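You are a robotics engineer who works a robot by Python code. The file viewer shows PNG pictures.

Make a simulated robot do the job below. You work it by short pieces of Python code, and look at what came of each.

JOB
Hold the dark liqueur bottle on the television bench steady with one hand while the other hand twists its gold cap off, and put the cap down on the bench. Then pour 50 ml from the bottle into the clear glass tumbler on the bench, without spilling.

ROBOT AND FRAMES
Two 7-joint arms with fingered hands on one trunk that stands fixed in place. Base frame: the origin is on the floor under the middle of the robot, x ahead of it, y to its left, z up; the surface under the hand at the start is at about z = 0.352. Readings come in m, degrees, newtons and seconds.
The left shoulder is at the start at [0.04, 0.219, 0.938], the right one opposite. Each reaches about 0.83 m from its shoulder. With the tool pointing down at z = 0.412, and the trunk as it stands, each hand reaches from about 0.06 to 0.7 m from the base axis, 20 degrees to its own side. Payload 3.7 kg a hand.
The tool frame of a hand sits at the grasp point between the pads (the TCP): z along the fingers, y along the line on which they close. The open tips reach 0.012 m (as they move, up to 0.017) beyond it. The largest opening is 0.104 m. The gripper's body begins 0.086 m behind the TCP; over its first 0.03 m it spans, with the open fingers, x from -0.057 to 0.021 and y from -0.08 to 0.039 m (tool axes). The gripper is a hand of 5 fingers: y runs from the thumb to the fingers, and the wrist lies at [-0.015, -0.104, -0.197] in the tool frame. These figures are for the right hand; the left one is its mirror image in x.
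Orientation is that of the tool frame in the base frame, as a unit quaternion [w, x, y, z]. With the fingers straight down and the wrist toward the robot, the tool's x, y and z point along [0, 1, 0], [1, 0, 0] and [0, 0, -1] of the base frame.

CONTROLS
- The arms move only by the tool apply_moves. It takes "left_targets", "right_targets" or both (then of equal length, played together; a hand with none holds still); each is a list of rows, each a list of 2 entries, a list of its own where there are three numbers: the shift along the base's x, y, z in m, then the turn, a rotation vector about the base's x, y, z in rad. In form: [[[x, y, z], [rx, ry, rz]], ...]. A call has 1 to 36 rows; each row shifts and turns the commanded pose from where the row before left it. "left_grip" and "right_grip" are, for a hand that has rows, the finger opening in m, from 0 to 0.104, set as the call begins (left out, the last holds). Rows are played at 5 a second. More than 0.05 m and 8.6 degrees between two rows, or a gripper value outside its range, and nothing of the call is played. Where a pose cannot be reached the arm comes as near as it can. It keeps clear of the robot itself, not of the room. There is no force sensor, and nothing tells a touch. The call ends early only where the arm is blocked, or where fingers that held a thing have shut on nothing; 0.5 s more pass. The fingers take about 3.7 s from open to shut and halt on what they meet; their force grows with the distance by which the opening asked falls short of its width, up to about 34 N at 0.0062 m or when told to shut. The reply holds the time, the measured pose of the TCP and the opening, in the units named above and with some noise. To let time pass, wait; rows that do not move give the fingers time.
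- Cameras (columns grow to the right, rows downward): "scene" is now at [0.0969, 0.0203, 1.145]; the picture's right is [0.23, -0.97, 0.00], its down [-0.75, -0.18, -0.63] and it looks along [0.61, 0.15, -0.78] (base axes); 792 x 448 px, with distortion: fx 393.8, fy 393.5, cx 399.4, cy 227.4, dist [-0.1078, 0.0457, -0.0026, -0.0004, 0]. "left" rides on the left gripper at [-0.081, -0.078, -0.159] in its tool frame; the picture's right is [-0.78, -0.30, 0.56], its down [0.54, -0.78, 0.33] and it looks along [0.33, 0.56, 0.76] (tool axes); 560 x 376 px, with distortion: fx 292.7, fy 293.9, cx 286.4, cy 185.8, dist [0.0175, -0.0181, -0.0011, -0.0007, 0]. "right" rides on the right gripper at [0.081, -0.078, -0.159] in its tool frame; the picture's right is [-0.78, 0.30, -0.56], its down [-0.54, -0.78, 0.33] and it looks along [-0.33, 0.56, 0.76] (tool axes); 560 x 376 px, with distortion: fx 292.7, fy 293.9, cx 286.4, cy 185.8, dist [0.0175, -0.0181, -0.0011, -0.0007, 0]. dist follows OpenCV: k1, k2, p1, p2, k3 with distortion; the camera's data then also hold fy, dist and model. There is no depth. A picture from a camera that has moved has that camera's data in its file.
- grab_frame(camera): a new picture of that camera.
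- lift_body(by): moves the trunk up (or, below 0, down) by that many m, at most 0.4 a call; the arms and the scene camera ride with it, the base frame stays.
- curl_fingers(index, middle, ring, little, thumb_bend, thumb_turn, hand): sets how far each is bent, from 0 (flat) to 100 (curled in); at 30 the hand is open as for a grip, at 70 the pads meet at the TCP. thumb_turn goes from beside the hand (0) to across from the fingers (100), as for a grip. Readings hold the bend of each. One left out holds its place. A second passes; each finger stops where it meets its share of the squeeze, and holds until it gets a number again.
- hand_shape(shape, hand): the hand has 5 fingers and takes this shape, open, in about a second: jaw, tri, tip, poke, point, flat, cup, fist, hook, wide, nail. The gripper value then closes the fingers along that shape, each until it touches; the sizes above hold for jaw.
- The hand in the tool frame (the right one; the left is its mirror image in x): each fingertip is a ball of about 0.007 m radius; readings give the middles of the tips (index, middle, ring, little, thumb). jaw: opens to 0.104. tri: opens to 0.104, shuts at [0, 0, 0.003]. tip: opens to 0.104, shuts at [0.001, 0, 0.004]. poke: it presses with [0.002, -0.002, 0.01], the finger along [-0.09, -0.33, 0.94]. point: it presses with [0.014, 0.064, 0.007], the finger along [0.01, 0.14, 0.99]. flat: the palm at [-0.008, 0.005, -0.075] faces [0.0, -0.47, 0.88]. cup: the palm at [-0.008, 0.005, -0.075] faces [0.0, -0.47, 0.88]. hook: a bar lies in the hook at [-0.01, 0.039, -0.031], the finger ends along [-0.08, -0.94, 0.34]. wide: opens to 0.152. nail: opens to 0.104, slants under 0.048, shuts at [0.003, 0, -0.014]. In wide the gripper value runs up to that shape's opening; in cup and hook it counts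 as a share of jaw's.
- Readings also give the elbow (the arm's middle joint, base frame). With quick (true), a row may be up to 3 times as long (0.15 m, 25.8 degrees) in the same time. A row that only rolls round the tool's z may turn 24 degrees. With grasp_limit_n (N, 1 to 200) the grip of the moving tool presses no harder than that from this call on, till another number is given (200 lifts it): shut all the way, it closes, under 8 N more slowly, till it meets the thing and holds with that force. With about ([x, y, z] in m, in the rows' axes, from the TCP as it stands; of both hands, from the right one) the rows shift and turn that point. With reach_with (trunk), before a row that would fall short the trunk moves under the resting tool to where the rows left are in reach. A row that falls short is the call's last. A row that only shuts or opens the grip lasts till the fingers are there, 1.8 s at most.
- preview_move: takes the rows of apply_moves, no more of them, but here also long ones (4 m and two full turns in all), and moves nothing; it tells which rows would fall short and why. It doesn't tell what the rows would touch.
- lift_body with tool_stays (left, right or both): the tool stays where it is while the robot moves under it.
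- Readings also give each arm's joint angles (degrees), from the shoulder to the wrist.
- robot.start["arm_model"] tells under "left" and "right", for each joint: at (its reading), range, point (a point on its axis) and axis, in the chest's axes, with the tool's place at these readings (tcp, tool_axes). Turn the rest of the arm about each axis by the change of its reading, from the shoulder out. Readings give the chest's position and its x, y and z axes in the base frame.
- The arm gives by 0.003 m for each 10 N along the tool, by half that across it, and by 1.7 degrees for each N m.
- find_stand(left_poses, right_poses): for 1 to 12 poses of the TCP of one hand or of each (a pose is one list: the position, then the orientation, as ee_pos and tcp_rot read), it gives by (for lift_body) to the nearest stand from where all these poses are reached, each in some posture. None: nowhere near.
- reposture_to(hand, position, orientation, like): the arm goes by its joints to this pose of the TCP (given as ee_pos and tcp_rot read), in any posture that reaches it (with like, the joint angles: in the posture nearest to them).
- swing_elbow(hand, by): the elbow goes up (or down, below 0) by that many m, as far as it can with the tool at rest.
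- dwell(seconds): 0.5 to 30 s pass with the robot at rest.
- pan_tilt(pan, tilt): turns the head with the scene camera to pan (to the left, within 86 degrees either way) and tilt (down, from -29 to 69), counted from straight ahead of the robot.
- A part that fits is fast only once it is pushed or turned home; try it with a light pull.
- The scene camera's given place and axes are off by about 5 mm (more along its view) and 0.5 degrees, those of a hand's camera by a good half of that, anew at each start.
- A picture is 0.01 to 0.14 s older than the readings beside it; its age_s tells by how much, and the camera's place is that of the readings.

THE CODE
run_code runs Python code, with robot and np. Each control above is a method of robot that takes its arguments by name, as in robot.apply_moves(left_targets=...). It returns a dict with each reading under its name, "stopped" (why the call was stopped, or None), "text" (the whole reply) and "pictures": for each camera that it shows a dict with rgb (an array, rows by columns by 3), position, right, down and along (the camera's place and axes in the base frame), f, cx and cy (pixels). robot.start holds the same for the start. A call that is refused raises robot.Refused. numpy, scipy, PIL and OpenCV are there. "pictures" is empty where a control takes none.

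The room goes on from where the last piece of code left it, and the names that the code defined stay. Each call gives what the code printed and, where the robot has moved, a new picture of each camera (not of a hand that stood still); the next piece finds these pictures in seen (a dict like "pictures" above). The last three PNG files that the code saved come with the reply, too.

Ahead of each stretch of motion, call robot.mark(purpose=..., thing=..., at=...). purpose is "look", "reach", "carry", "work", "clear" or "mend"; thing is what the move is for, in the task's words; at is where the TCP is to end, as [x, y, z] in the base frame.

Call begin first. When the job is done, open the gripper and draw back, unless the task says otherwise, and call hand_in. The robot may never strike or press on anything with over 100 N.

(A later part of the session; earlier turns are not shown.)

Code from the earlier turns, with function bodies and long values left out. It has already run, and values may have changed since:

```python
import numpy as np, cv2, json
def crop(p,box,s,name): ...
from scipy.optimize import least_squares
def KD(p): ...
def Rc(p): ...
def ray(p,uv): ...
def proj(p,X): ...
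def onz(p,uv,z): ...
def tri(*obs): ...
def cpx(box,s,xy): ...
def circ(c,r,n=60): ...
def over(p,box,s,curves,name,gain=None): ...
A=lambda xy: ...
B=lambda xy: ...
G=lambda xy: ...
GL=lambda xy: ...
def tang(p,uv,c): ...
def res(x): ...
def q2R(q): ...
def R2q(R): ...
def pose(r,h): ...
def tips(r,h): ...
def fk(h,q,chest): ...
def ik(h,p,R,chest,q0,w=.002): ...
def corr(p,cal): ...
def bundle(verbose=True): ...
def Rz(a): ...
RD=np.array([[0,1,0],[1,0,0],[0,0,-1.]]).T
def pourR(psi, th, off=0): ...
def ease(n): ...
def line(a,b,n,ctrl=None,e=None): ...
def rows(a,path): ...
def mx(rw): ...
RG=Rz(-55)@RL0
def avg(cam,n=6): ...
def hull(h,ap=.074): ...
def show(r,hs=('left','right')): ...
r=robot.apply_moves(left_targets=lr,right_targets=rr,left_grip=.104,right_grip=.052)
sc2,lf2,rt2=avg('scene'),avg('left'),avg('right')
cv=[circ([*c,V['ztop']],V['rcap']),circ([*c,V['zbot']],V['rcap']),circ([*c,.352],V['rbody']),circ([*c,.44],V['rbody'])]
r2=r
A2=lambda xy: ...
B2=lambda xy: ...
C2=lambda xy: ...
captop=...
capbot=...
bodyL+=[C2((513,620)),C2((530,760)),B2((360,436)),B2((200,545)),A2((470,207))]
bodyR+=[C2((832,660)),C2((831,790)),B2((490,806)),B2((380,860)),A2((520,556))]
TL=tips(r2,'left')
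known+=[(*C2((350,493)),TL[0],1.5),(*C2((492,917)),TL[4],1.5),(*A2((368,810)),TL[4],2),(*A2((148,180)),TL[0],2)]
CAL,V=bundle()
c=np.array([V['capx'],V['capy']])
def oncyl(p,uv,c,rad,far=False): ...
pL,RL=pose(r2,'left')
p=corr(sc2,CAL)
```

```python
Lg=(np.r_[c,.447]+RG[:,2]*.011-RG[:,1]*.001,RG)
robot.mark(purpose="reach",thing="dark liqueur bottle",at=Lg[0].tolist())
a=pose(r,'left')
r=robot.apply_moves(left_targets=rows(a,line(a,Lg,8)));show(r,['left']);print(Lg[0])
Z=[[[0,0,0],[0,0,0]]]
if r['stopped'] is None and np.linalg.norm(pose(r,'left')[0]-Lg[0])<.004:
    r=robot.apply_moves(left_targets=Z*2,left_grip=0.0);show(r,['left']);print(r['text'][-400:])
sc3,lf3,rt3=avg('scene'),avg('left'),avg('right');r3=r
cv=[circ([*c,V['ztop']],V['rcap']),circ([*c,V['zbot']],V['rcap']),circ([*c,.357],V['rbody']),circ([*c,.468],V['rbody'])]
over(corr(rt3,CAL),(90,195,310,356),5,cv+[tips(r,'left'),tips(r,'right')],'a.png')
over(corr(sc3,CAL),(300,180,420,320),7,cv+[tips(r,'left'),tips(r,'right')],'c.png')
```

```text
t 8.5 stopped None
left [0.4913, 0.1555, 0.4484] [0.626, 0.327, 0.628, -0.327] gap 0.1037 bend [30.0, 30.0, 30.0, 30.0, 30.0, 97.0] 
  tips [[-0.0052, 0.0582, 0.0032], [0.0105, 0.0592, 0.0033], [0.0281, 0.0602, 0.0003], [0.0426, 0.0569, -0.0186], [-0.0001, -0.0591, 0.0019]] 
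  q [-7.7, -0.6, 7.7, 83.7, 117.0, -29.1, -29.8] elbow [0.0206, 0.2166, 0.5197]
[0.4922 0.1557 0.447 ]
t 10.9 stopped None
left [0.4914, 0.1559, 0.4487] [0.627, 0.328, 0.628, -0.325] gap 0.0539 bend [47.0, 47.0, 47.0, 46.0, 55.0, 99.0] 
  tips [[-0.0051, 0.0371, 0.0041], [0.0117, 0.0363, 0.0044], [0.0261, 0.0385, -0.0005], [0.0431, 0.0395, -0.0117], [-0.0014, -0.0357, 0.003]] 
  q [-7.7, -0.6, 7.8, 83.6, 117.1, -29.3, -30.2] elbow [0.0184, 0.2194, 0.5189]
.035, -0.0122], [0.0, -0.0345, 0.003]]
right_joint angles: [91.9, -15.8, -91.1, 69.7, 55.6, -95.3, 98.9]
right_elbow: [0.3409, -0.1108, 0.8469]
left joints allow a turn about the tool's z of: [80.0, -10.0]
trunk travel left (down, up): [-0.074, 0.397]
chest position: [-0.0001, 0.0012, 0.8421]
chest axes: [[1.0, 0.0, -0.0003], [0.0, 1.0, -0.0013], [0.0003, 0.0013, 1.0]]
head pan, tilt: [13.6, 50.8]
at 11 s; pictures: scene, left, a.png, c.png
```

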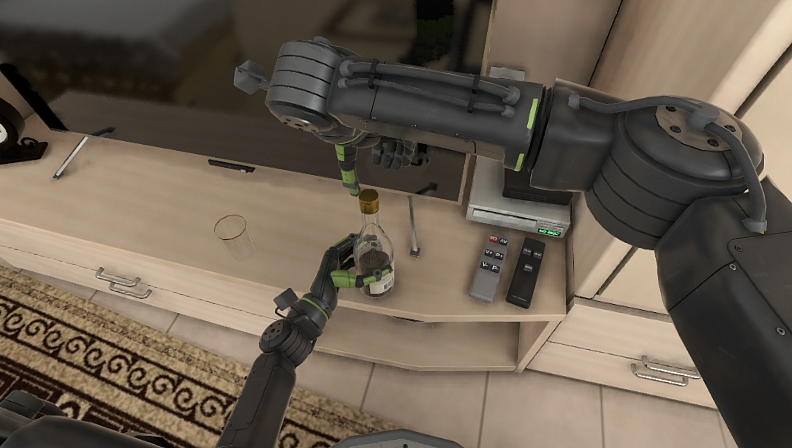

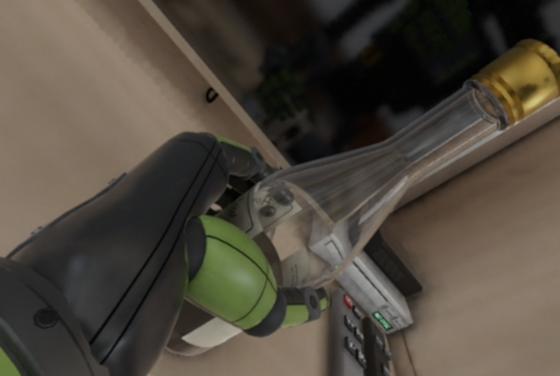

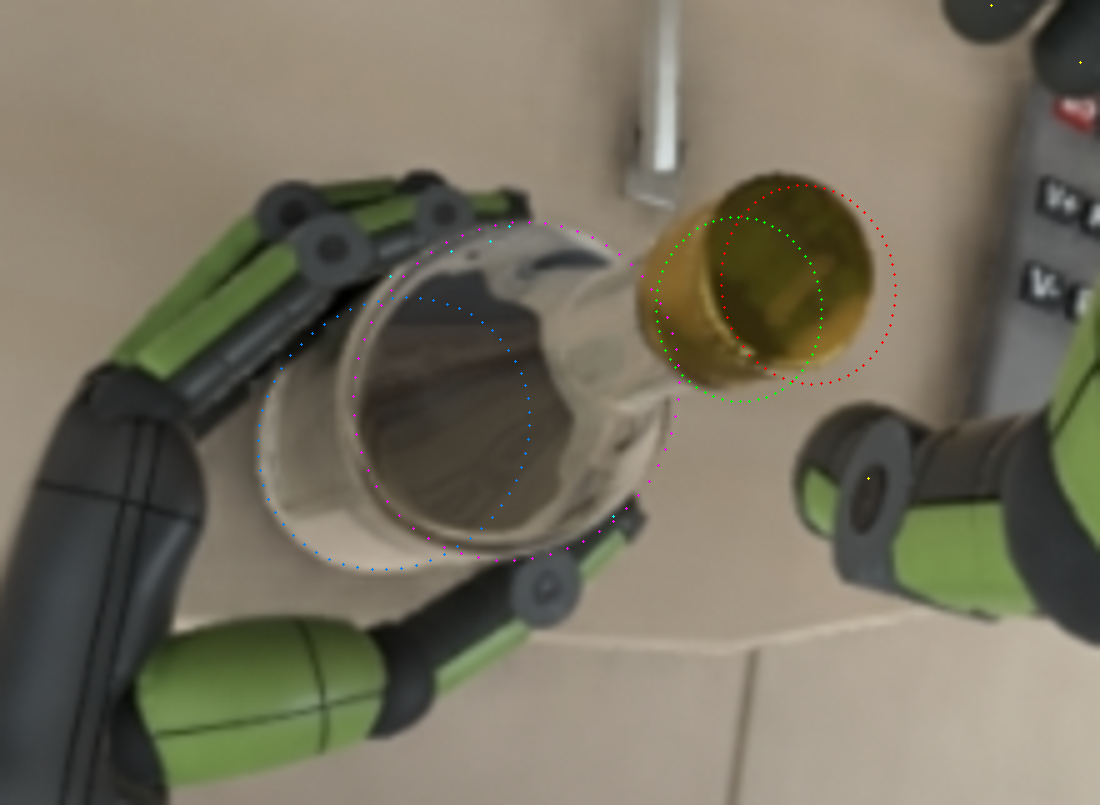

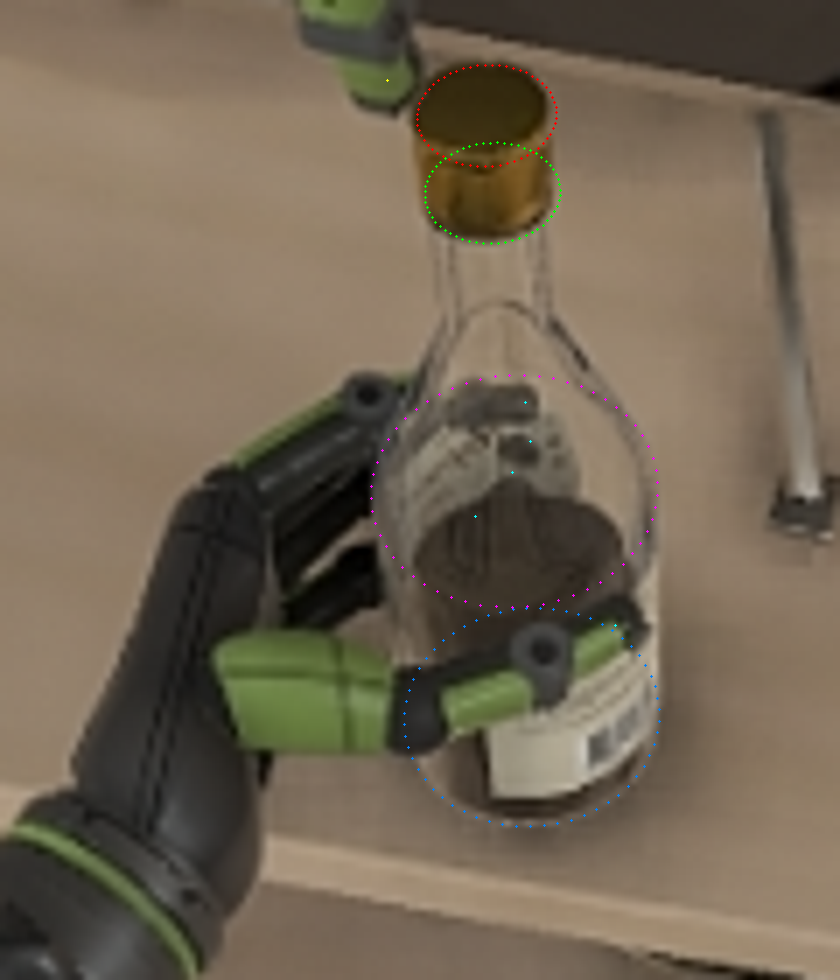

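```python
cap=onz(corr(rt3,CAL),cpx((90,195),5,(788,271)),V['ztop']);print(cap, onz(corr(sc3,CAL),cpx((300,180),7,(481,113)),V['ztop']))
def capP(yaw,z):
    R=Rz(yaw)@RD;return (np.r_[cap[:2],z]+R[:,0]*.002,R)
Rg=capP(-15,.597)
robot.mark(purpose="reach",thing="gold cap",at=Rg[0].tolist())
b=pose(r,'right')
r=robot.apply_moves(right_targets=rows(b,line(b,Rg,6)));show(r,['right']);print(Rg[0])
if r['stopped'] is None and np.linalg.norm(pose(r,'right')[0]-Rg[0])<.003:
    r=robot.apply_moves(right_targets=Z*1,right_grip=0.0);show(r)
sc4,lf4,rt4=avg('scene'),avg('left'),avg('right');r4=r
over(corr(lf4,CAL),(420,0,560,150),7,[tips(r,'right')],'a.png')
over(corr(rt4,CAL),(220,160,380,310),6,[tips(r,'right'),circ(cap,V['rcap'])],'b.png')
path=[capP(-15+130*s,.597+.001*s) for s in ease(14)]
print(robot.preview_move(right_targets=rows(Rg,path))['text'])
```

```text
[0.4876 0.1695 0.6052] [0.4869 0.1666 0.6052]
t 12.4 stopped None
right [0.489, 0.1714, 0.5976] [0.0, 0.793, 0.609, 0.001] gap 0.0526 bend [50.0, 50.0, 50.0, 50.0, 50.0, 100.0] 
  tips [[0.0061, 0.0333, 0.0038], [-0.0107, 0.0336, 0.0036], [-0.0269, 0.0334, -0.0001], [-0.0413, 0.035, -0.0122], [0.0, -0.0345, 0.003]] 
  q [86.2, -17.4, -94.9, 67.1, 51.6, -91.8, 100.7] elbow [0.3368, -0.1071, 0.8158]
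[0.4881 0.1714 0.597 ]
t 14.3 stopped None
left [0.4927, 0.1544, 0.4478] [0.627, 0.329, 0.626, -0.326] gap 0.0528 bend [48.0, 47.0, 47.0, 46.0, 55.0, 100.0] 
  tips [[-0.0048, 0.0366, 0.0044], [0.0117, 0.0363, 0.0044], [0.0261, 0.0385, -0.0005], [0.0419, 0.0403, -0.0123], [-0.0003, -0.0374, 0.0037]] 
  q [-7.7, -0.6, 7.6, 83.7, 116.9, -29.2, -30.0] elbow [0.0156, 0.2186, 0.5192]
right [0.4877, 0.1742, 0.5965] [0.001, 0.792, 0.61, 0.001] gap 0.0187 bend [70.0, 57.0, 65.0, 67.0, 62.0, 100.0] 
  tips [[0.0066, 0.0097, 0.0023], [-0.0116, 0.0224, 0.0048], [-0.0288, 0.0139, 0.0004], [-0.0432, 0.0133, -0.0118], [0.0, -0.0142, 0.0013]] 
  q [86.2, -17.5, -94.9, 67.1, 51.5, -91.8, 100.7] elbow [0.3368, -0.1071, 0.8158]
every row is in reach
right fingertips at the last pose, as now bent (base frame): [[0.476, 0.175, 0.597], [0.488, 0.195, 0.593], [0.506, 0.193, 0.597], [0.521, 0.199, 0.61], [0.493, 0.156, 0.597]]
at 14 s; pictures: scene, right, a.png, b.png
```

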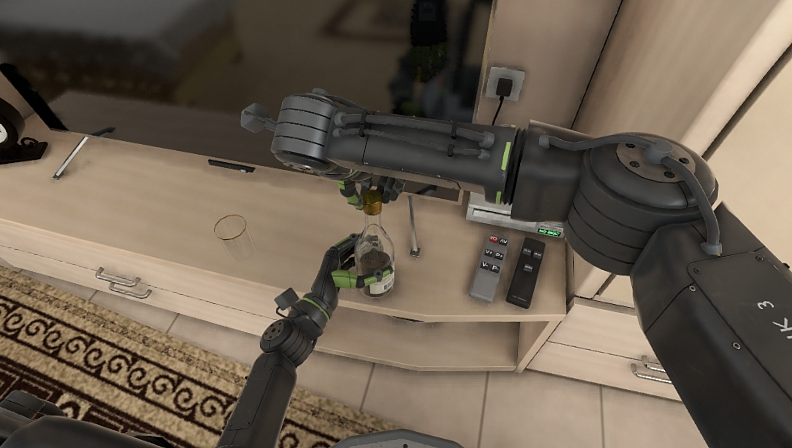

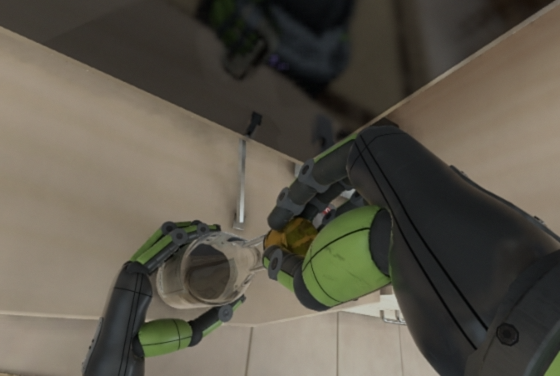

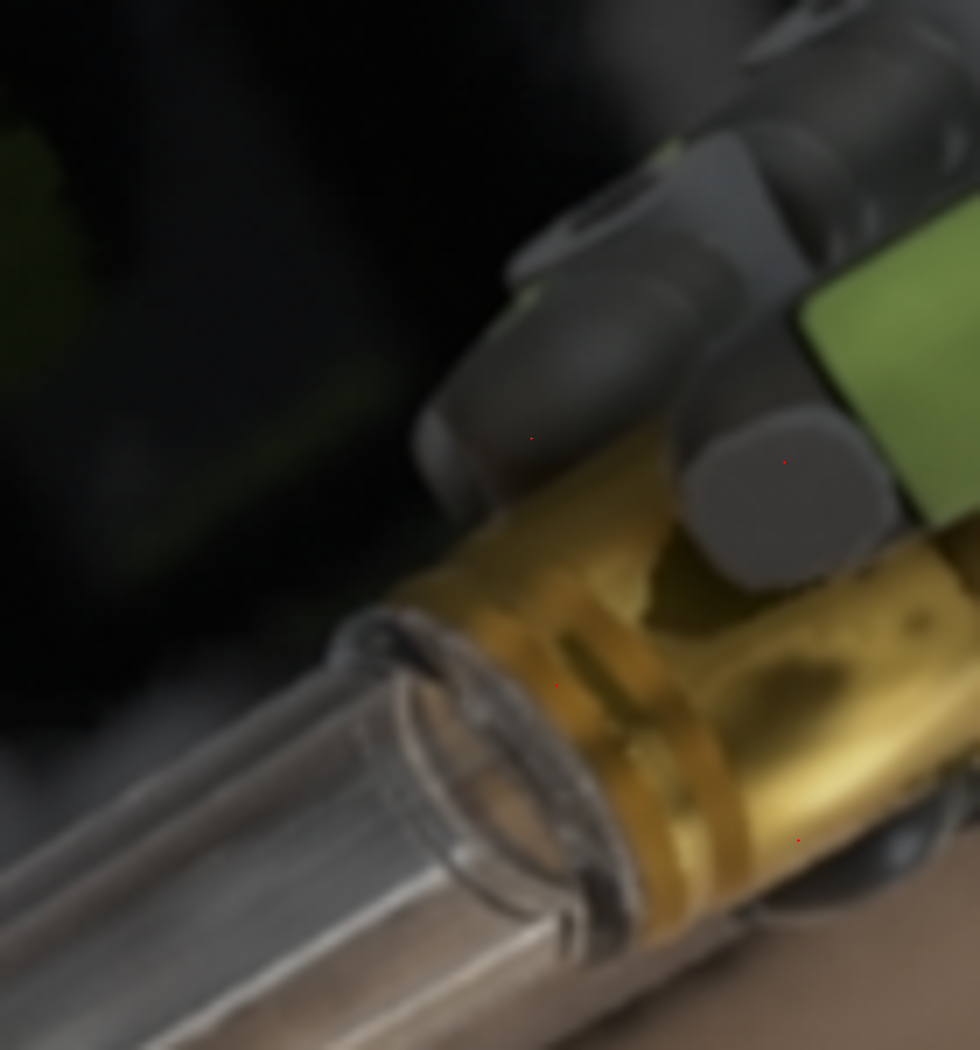

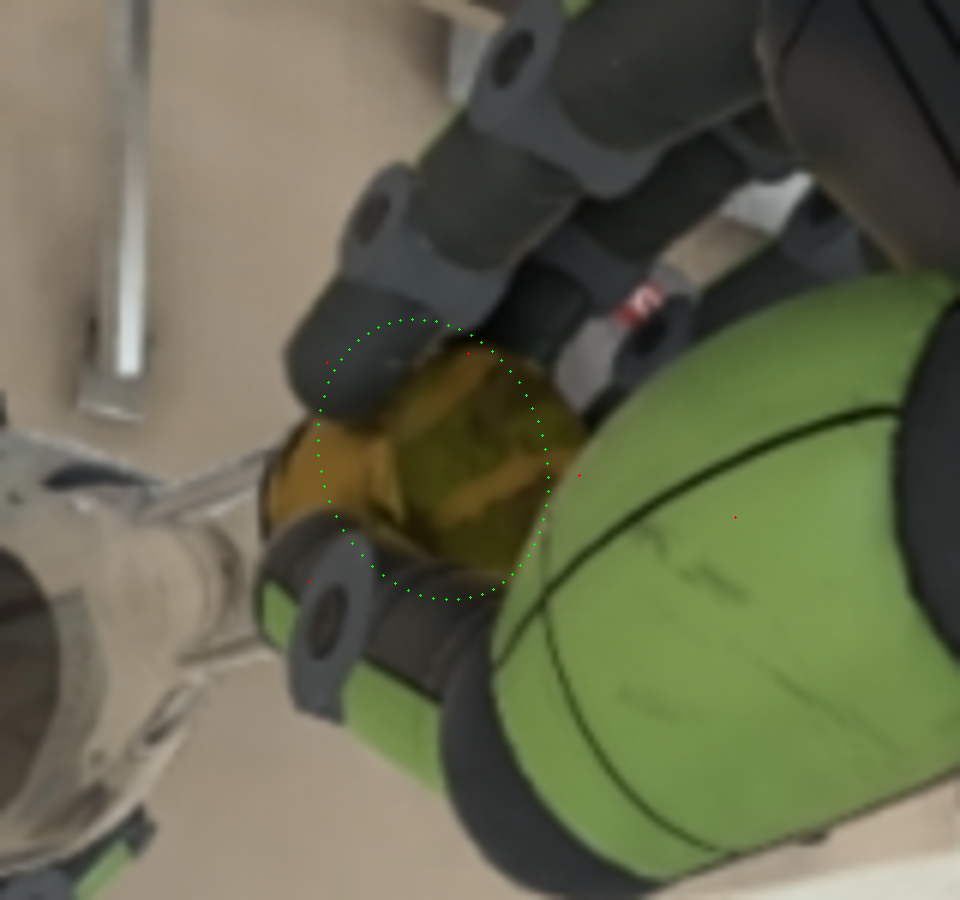

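```python
ct=np.array([-.0115,.0015,0]);axis=np.array([.4872,.1660])
def capP(yaw,z,ax=None):
    R=Rz(yaw)@RD;return (np.r_[axis if ax is None else ax,z]-R@ct,R)
b=(np.array([0.489,0.1714,0.5976]),Rz(-15)@RD)
ax0=(b[0]+b[1]@ct)[:2];print(ax0)
ys=[-14,-11,-6]+list(-6+121*np.array([.065,.14,.225,.315,.405,.495,.585,.675,.765,.85,.92,.97,1]))
path=[capP(y,.5976+.001*(y+15)/130,ax0+(axis-ax0)*min(1,(i+1)/2)) for i,y in enumerate(ys)]
robot.mark(purpose="work",thing="gold cap",at=path[-1][0].tolist())
rw=rows(b,path);print(mx(rw))
try:
    r=robot.apply_moves(right_targets=rw);show(r);cmdR=path[-1];print(cmdR[0])
except robot.Refused as e: print(e)
def capviews():
    global scn,lfn,rtn
    scn,lfn,rtn=avg('scene',3),avg('left',4),avg('right',3)
    over(corr(lfn,CAL),(420,0,560,150),7,[tips(r,'right')],'a.png')
    over(corr(rtn,CAL),(130,160,380,350),4,[tips(r,'right')],'b.png')
capviews()
```

```text
[0.4875 0.1599]
(np.float64(0.003189201959264635), np.float64(10.890000000000018))
row 6 steps farther than a row can; nothing moved
at 14 s; pictures: scene, a.png, b.png
```

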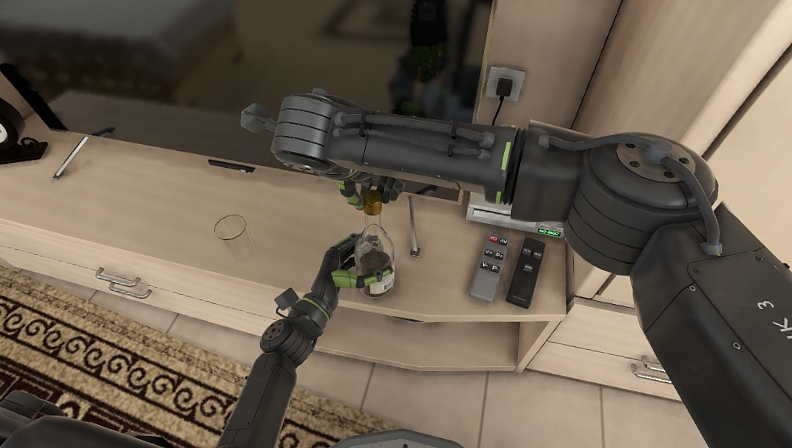

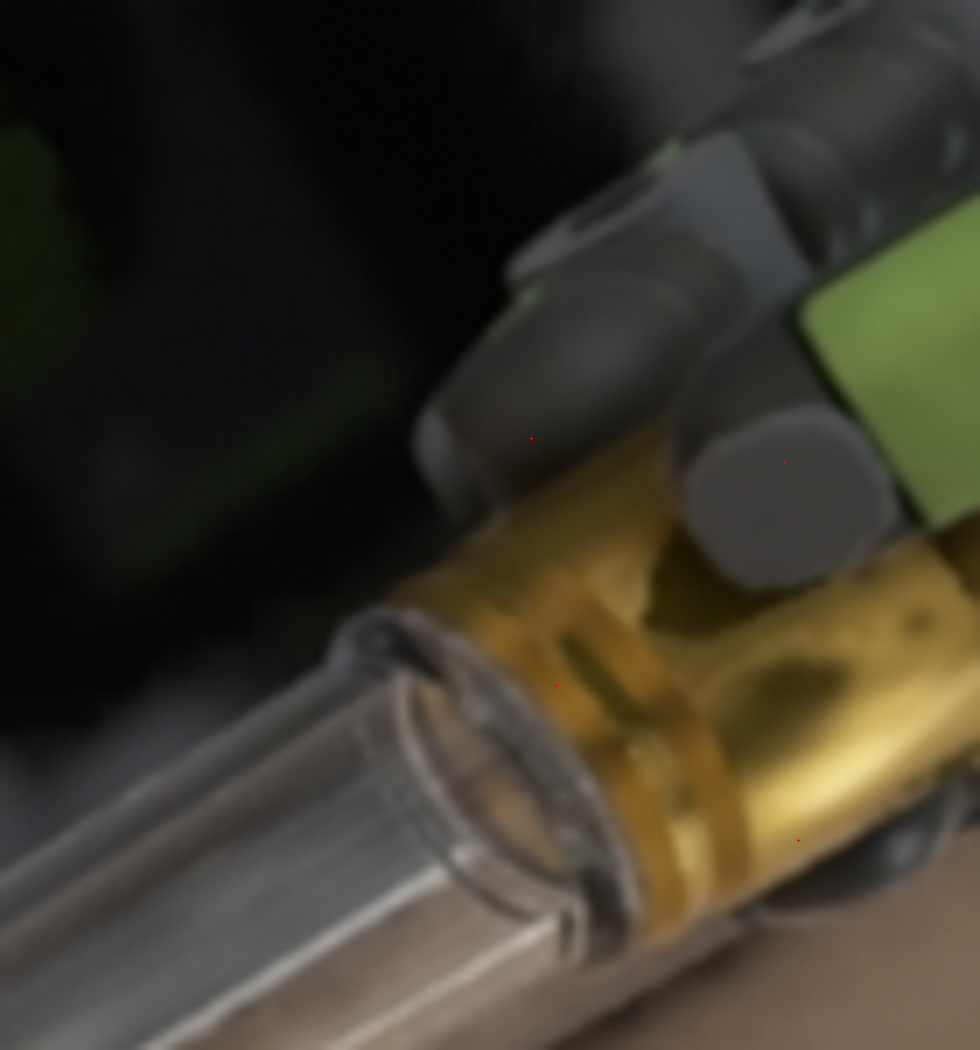

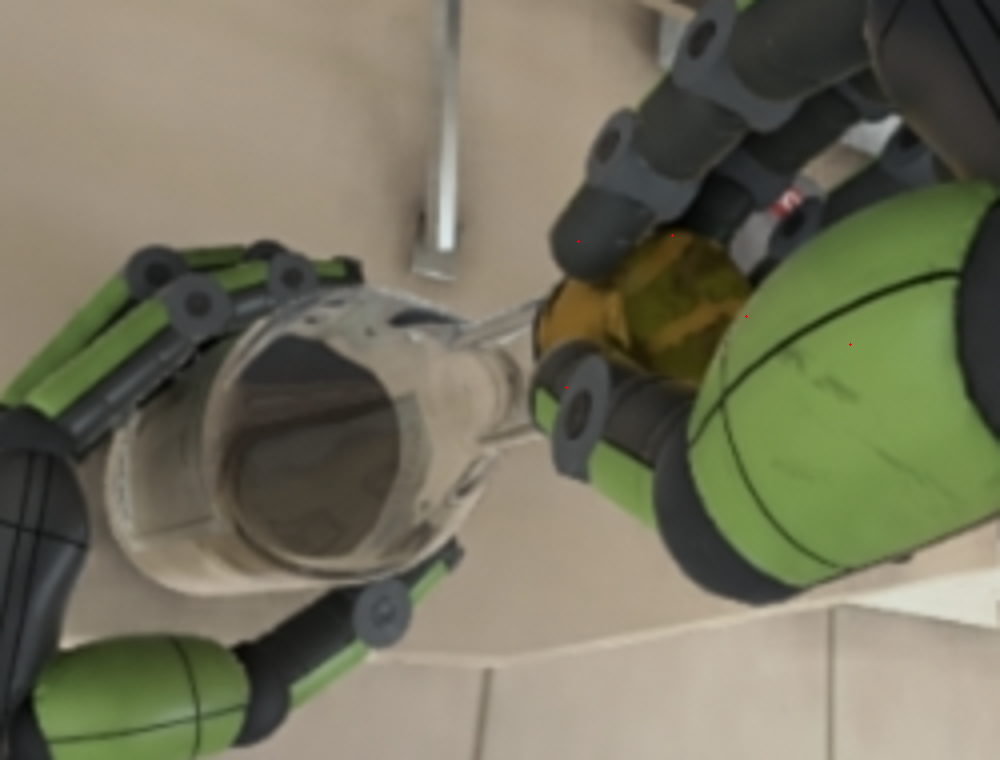

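```python
def ramp(n,k=2):
    w=np.minimum(1,np.minimum(np.arange(1,n+1),np.arange(n,0,-1))/(k+1));return np.cumsum(w)/w.sum()
path=[capP(-15+130*s,.5976+.001*s,ax0+(axis-ax0)*min(1,(i+1)/2)) for i,s in enumerate(ramp(18))]
rw=rows(b,path);print(mx(rw))
pv=robot.preview_move(right_targets=rw)['text'];print(pv)
if pv.startswith('every'):
    r=robot.apply_moves(right_targets=rw);show(r);cmdR=path[-1];print(cmdR[0]);capviews();lf5=lfn;rt5=rtn;print(r['text'][-450:])
```

```text
(np.float64(0.0033259970593640057), np.float64(8.125000000000009))
every row is in reach
right fingertips at the last pose, as now bent (base frame): [[0.467, 0.166, 0.597], [0.479, 0.186, 0.594], [0.497, 0.184, 0.598], [0.511, 0.19, 0.611], [0.484, 0.147, 0.598]]
t 18.4 stopped None
left [0.4929, 0.1497, 0.4499] [0.632, 0.339, 0.622, -0.315] gap 0.0516 bend [49.0, 49.0, 48.0, 44.0, 57.0, 100.0] 
  tips [[-0.006, 0.0343, 0.0037], [0.0097, 0.0358, 0.0042], [0.0276, 0.0367, 0.0004], [0.0427, 0.043, -0.0116], [-0.0002, -0.0394, 0.0014]] 
  q [-7.3, -2.0, 8.6, 83.0, 117.3, -30.8, -33.3] elbow [0.0167, 0.2136, 0.5201]
right [0.478, 0.1638, 0.6021] [0.003, -0.217, 0.976, 0.004] gap 0.0001 bend [61.0, 74.0, 73.0, 72.0, 79.0, 100.0] 
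  tips [[0.0074, 0.0122, 0.0064], [-0.0106, -0.006, -0.0011], [-0.0267, -0.0037, -0.0026], [-0.0417, 0.0009, -0.0116], [0.0045, 0.0069, -0.0016]] 
  q [81.8, -8.5, -82.5, 46.2, 111.6, -73.0, -66.0] elbow [0.3475, -0.1538, 0.7967]
[0.4774 0.1598 0.5986]
.0267, -0.0037, -0.0026], [-0.0417, 0.0009, -0.0116], [0.0045, 0.0069, -0.0016]]
right_joint angles: [81.8, -8.5, -82.5, 46.2, 111.6, -73.0, -66.0]
right_elbow: [0.3475, -0.1538, 0.7967]
right joints allow a turn about the tool's z of: [150.0, -10.0]
trunk travel left (down, up): [-0.074, 0.397]
chest position: [0.0018, 0.001, 0.8418]
chest axes: [[1.0, -0.0001, -0.0005], [0.0001, 1.0, -0.0008], [0.0005, 0.0008, 1.0]]
head pan, tilt: [13.6, 50.8]
at 18 s; pictures: scene, right, left, a.png, b.png
```

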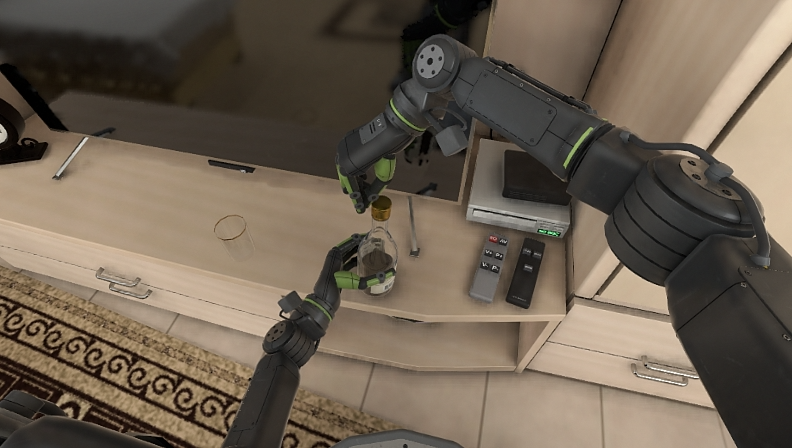

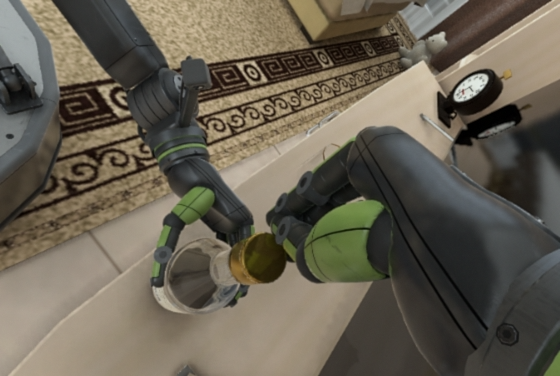

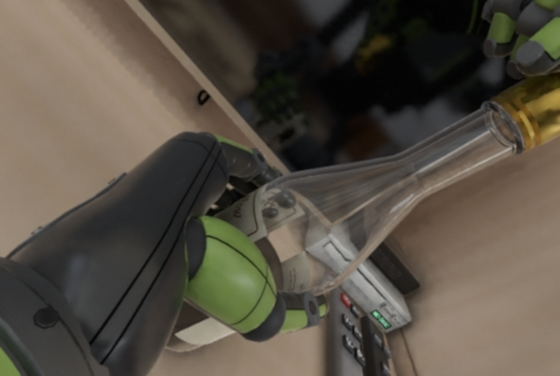

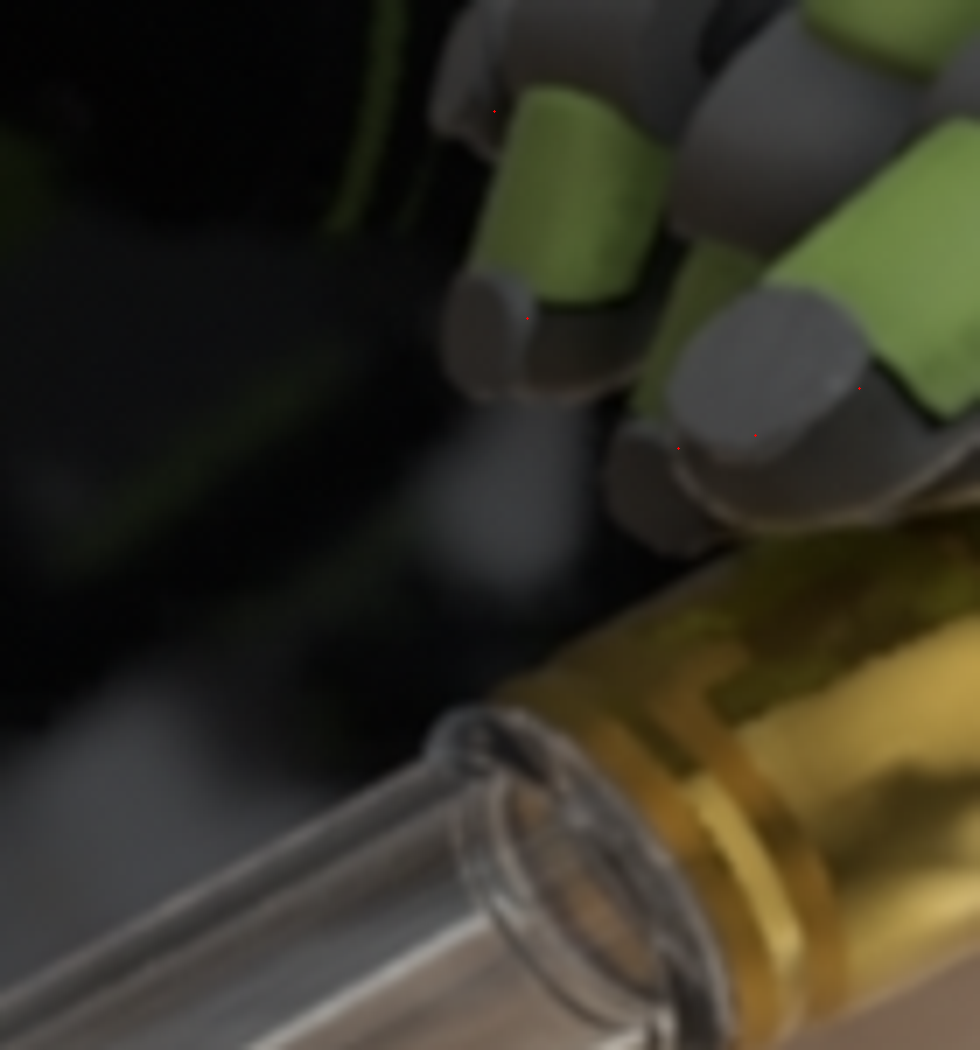

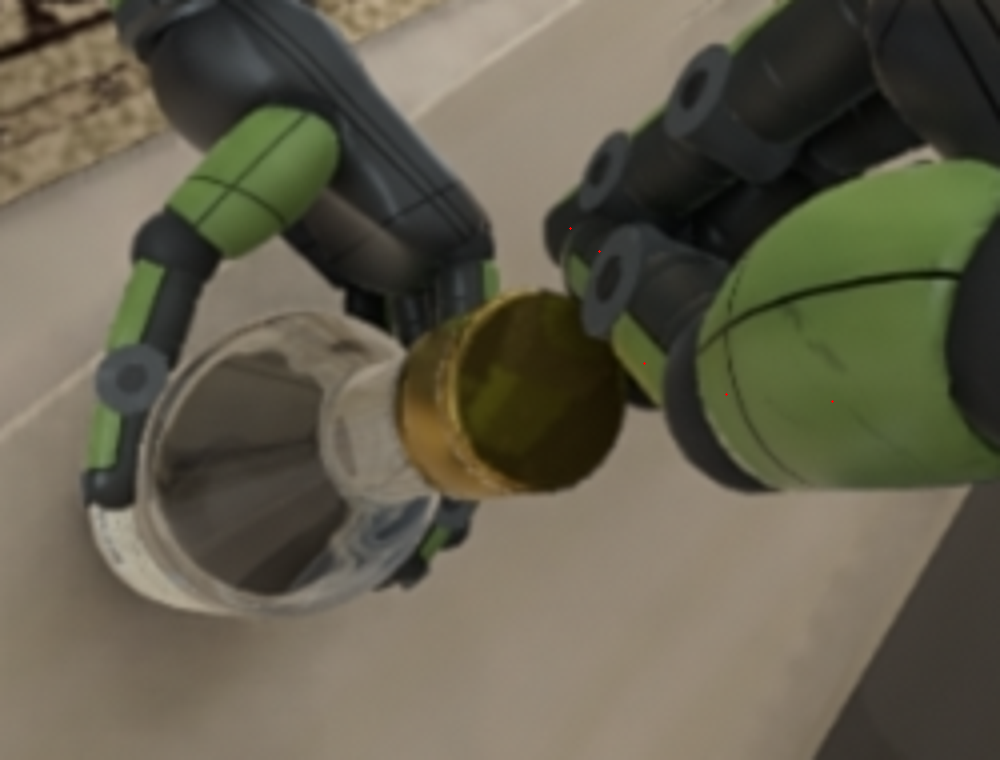

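```python
tgt=(cmdR[0]+np.array([-.002,.008,.028]),cmdR[1])
robot.mark(purpose="mend",thing="gold cap",at=tgt[0].tolist())
r=robot.apply_moves(right_targets=rows(cmdR,line(cmdR,tgt,5)));cmdR=tgt;show(r);print(tgt[0])
sc6,lf6,rt6=avg('scene'),avg('left'),avg('right');r6=r
over(corr(rt6,CAL),(110,195,330,356),5,cv+[tips(r,'left'),tips(r,'right')],'a.png')
over(corr(lf6,CAL),(140,0,560,376),3,cv,'b.png')
over(corr(sc6,CAL),(300,170,420,310),7,cv+[tips(r,'left'),tips(r,'right')],'c.png')
```

```text
t 19.9 stopped None
left [0.4926, 0.1563, 0.4487] [0.627, 0.327, 0.627, -0.327] gap 0.0512 bend [47.0, 48.0, 49.0, 47.0, 55.0, 95.0] 
  tips [[-0.004, 0.0372, 0.0042], [0.0124, 0.0361, 0.0039], [0.0282, 0.0345, 0.0], [0.042, 0.0378, -0.0111], [-0.0089, -0.035, 0.0035]] 
  q [-7.6, -0.7, 8.1, 83.2, 117.3, -29.8, -30.3] elbow [0.0201, 0.2152, 0.5198]
right [0.4773, 0.1683, 0.6261] [-0.001, -0.217, 0.976, 0.0] gap 0.0001 bend [62.0, 75.0, 73.0, 71.0, 78.0, 100.0] 
  tips [[0.0072, 0.0121, 0.0057], [-0.0092, -0.0069, -0.0021], [-0.0269, -0.0024, -0.0016], [-0.0416, 0.0043, -0.0122], [0.0046, 0.0059, -0.0016]] 
  q [84.1, -9.2, -81.0, 46.2, 111.7, -75.1, -63.9] elbow [0.3494, -0.1485, 0.8099]
[0.4754 0.1678 0.6266]
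at 20 s; pictures: scene, right, left, a.png, b.png, c.png
```

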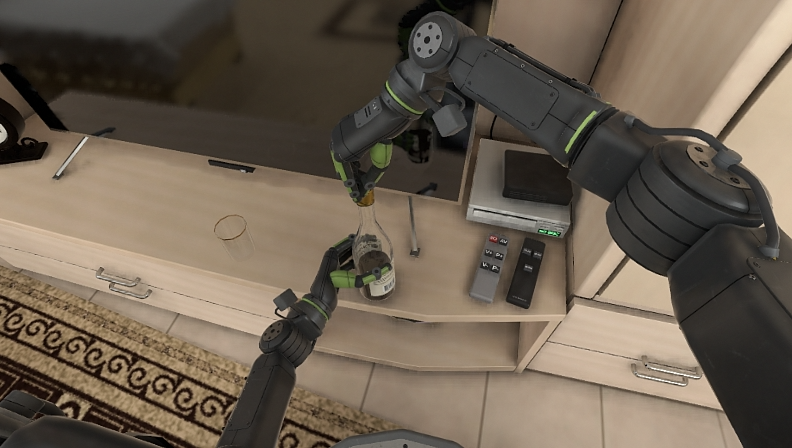

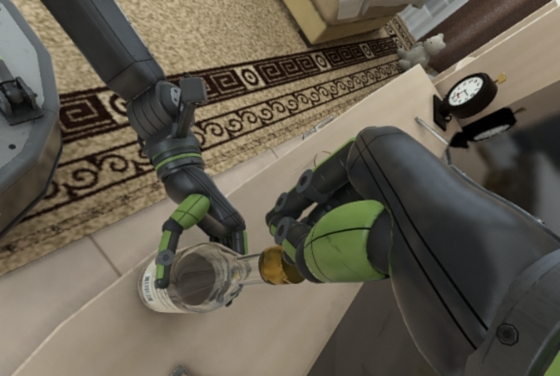

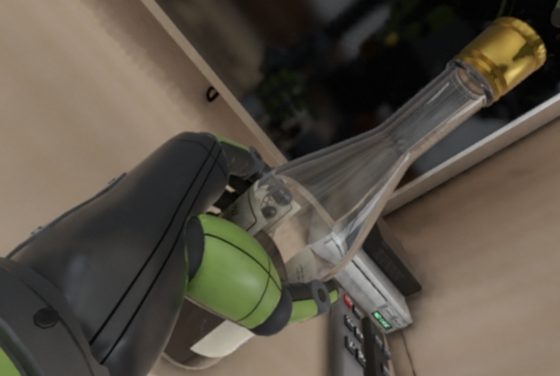

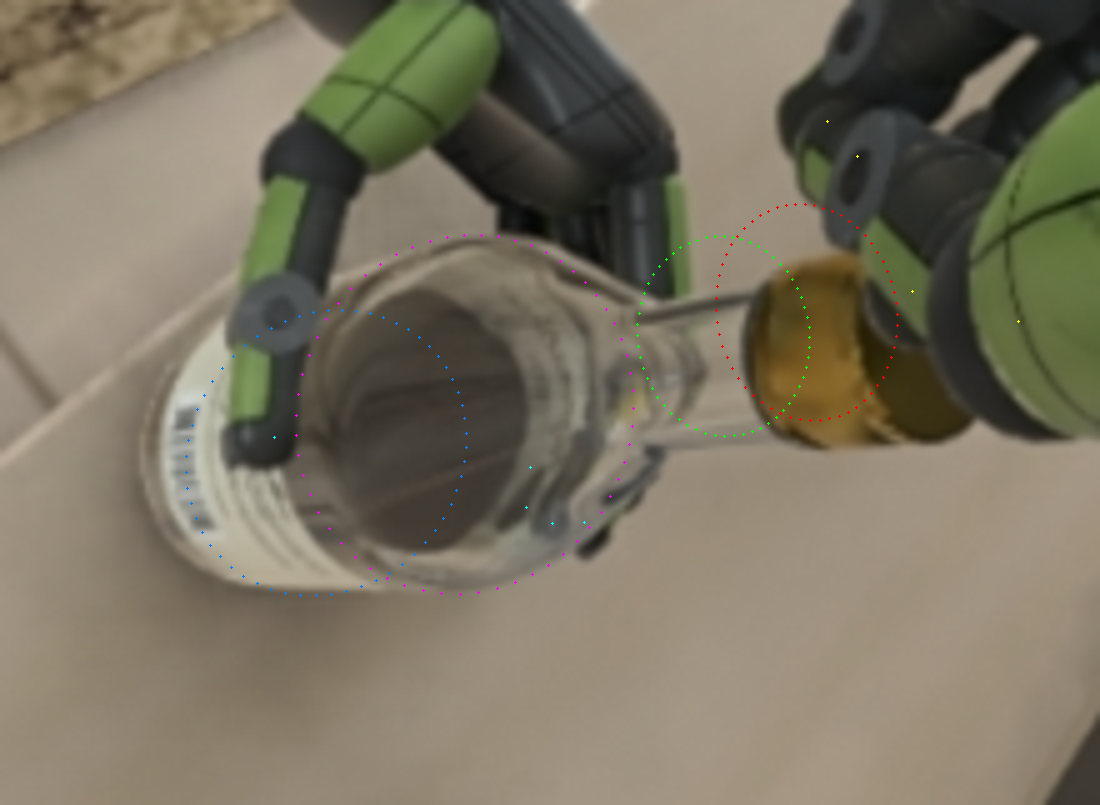

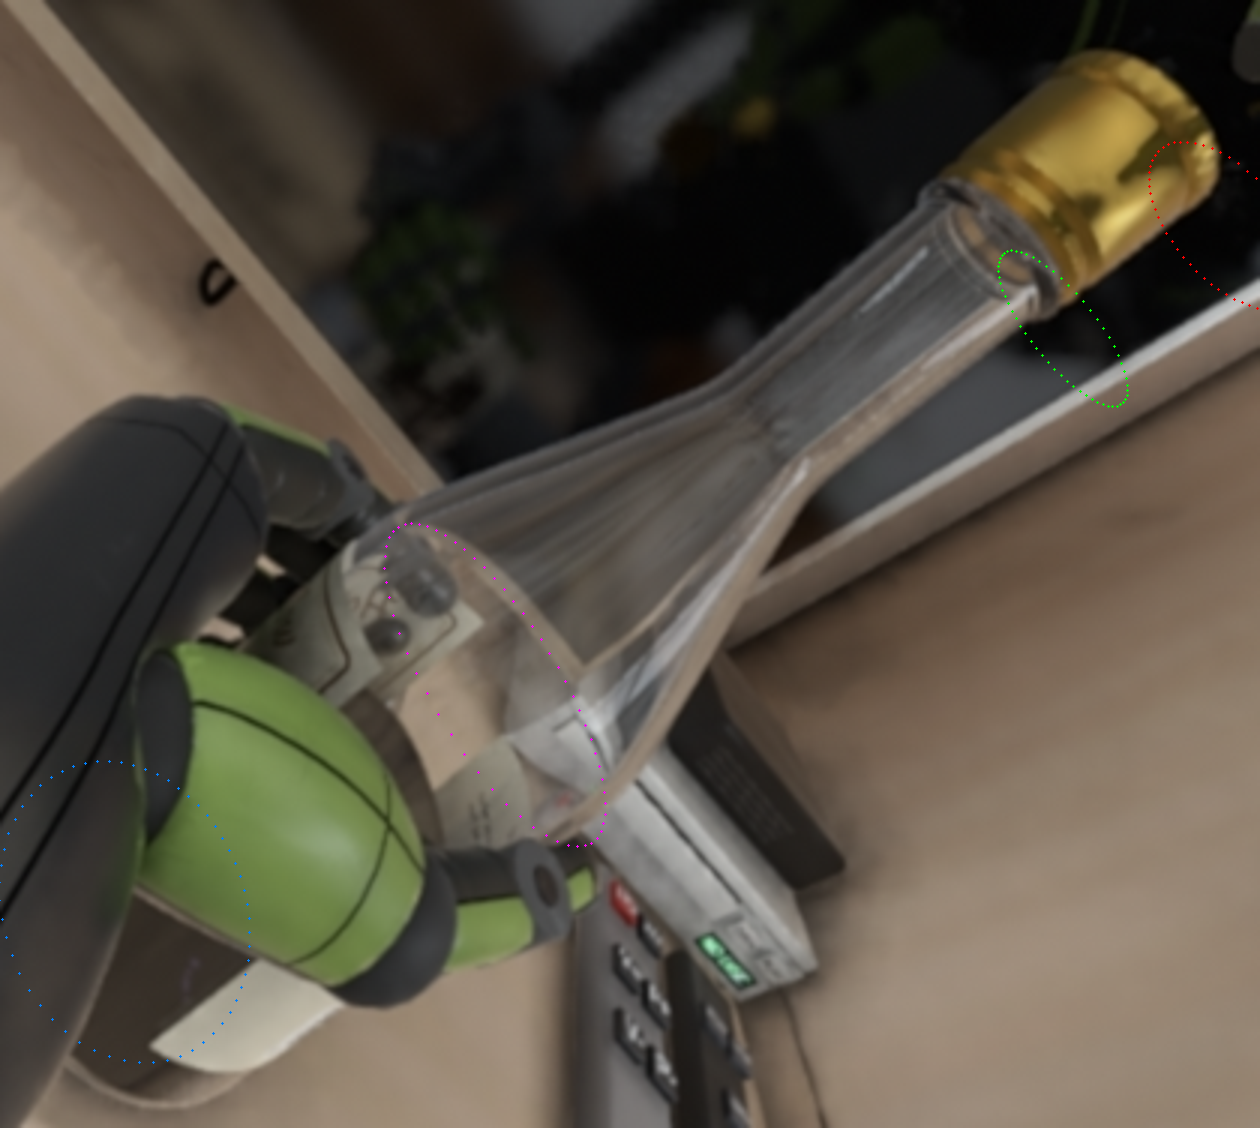

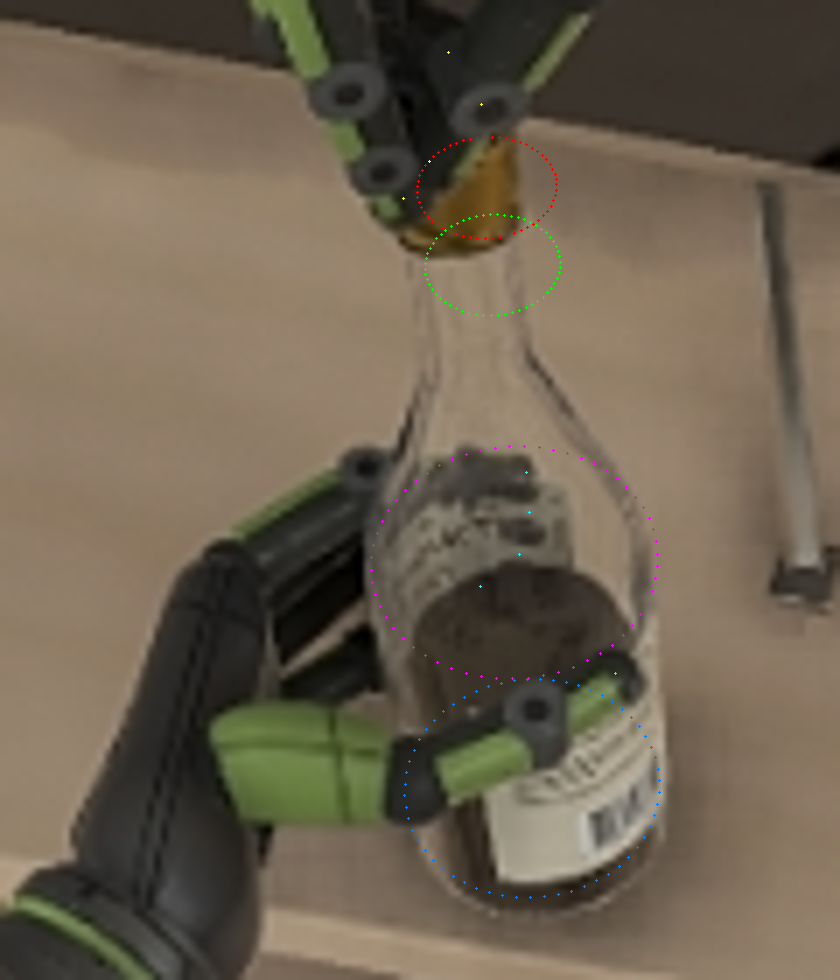

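```python
pL,RL=pose(r3,'left');p=corr(rt3,CAL)
for n,q,dz in[('prox0',(200,432),.005),('prox1',(280,365),.005),('pip',(345,305),.005),('mid',(400,265),.005),('PIPc',(333,250),.012),('DIPc',(442,214),.012),('MCPc',(140,420),.012),('th1',(380,625),0),('th2',(450,575),0),('IPc',(547,592),.009),('thMCPc',(405,675),0),('thenar',(200,628),0),('thenar2',(300,617),0),('palm',(205,510),.005),('palm2',(178,600),.005)]:
    t=(onz(p,cpx((90,195),5,q),pL[2]+dz)-pL)@RL;print(n,t,'clear',[round(np.hypot(t[1],t[2]+d)-.0365,4) for d in(.012,.025,.032)])
def tangent3(p,uv,P,a):
    o,d=ray(p,uv);n=np.cross(a,d);n/=np.linalg.norm(n);dist=np.dot(o-P,n)
    t,s=np.linalg.lstsq(np.c_[d,-a],P-o,rcond=None)[0];return dist,s
PZ=np.array([.355,.468,.476,.486,.496,.516,.532,.545,.575,.578,.605])-.447;PR=np.array([.0365,.0365,.0348,.0313,.0271,.019,.0137,.0129,.0129,.0151,.0151])
def fitaxis(obs,x0):
    def res(x):
        a=np.array([x[2],x[3],1]);a/=np.linalg.norm(a);P=np.array([x[0],x[1],.447]);o=[]
        for p,uv,rad in obs:
            d,s=tangent3(p,uv,P,a);o.append(abs(d)-(rad or np.interp(s,PZ,PR)))
        return np.array(o)*1000
    f=least_squares(res,x0,x_scale=.01);return f.x,f.fun
a_,b_,c_=corr(rt6,CAL),corr(lf6,CAL),corr(sc6,CAL)
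obs=[(a_,cpx((110,195),5,q),rad) for q,rad in[((830,254),.0151),((840,447),.0151),((300,589),.0365),((225,316),.0365)]]+[(b_,cpx((140,0),3,q),rad) for q,rad in[((1010,110),.0151),((1140,245),.0151),((300,585),.0365),((280,1047),.0365)]]+[(c_,cpx((300,170),7,q),rad) for q,rad in[((520,190),.0151),((406,280),.0129),((664,730),.0365),((372,630),.0365)]]
print(fitaxis(obs,[.487,.165,.1,.1]))
over(lf3,(440,10,560,140),8,[],'a.png');over(lf6,(430,0,550,130),8,[],'b.png')
```

```text
prox0 [-0.0047  0.0208 -0.0706] clear [np.float64(0.0257), np.float64(0.0136), np.float64(0.0073)]
prox1 [-0.0047  0.0273 -0.0524] clear [np.float64(0.0122), np.float64(0.0021), np.float64(-0.0025)]
pip [-0.0048  0.0341 -0.0361] clear [np.float64(0.0052), np.float64(-0.0007), np.float64(-0.0022)]
mid [-0.0048  0.0379 -0.0222] clear [np.float64(0.0027), np.float64(0.0015), np.float64(0.0026)]
PIPc [-0.0117  0.0459 -0.0361] clear [np.float64(0.0153), np.float64(0.0107), np.float64(0.0096)]
DIPc [-0.0118  0.0448 -0.0116] clear [np.float64(0.0083), np.float64(0.0103), np.float64(0.0128)]
MCPc [-0.0117  0.0276 -0.0806] clear [np.float64(0.0374), np.float64(0.0255), np.float64(0.0194)]
th1 [ 0.0001 -0.0321 -0.051 ] clear [np.float64(0.014), np.float64(0.0048), np.float64(0.0008)]
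th2 [ 0.     -0.0298 -0.0345] clear [np.float64(0.0009), np.float64(-0.0052), np.float64(-0.0066)]
IPc [-0.0091 -0.0422 -0.0194] clear [np.float64(0.0064), np.float64(0.0061), np.float64(0.0076)]
thMCPc [ 0.     -0.0439 -0.0499] clear [np.float64(0.0215), np.float64(0.0139), np.float64(0.0109)]
thenar [ 0.0002 -0.0153 -0.0817] clear [np.float64(0.0348), np.float64(0.0222), np.float64(0.0155)]
thenar2 [ 0.0001 -0.0227 -0.0645] clear [np.float64(0.0207), np.float64(0.009), np.float64(0.0031)]
palm [-0.0047  0.0059 -0.0745] clear [np.float64(0.0263), np.float64(0.0134), np.float64(0.0064)]
palm2 [-0.0048 -0.008  -0.0841] clear [np.float64(0.0361), np.float64(0.0232), np.float64(0.0162)]
(array([0.487 , 0.167 , 0.1011, 0.0853]), array([-0.4647, -0.0342,  0.4986, -0.0638, -0.0352,  0.4032,  0.5872,  0.5384,  0.173 ,  0.5057, -0.0953,  0.4672]))
at 20 s; pictures: a.png, b.png
```

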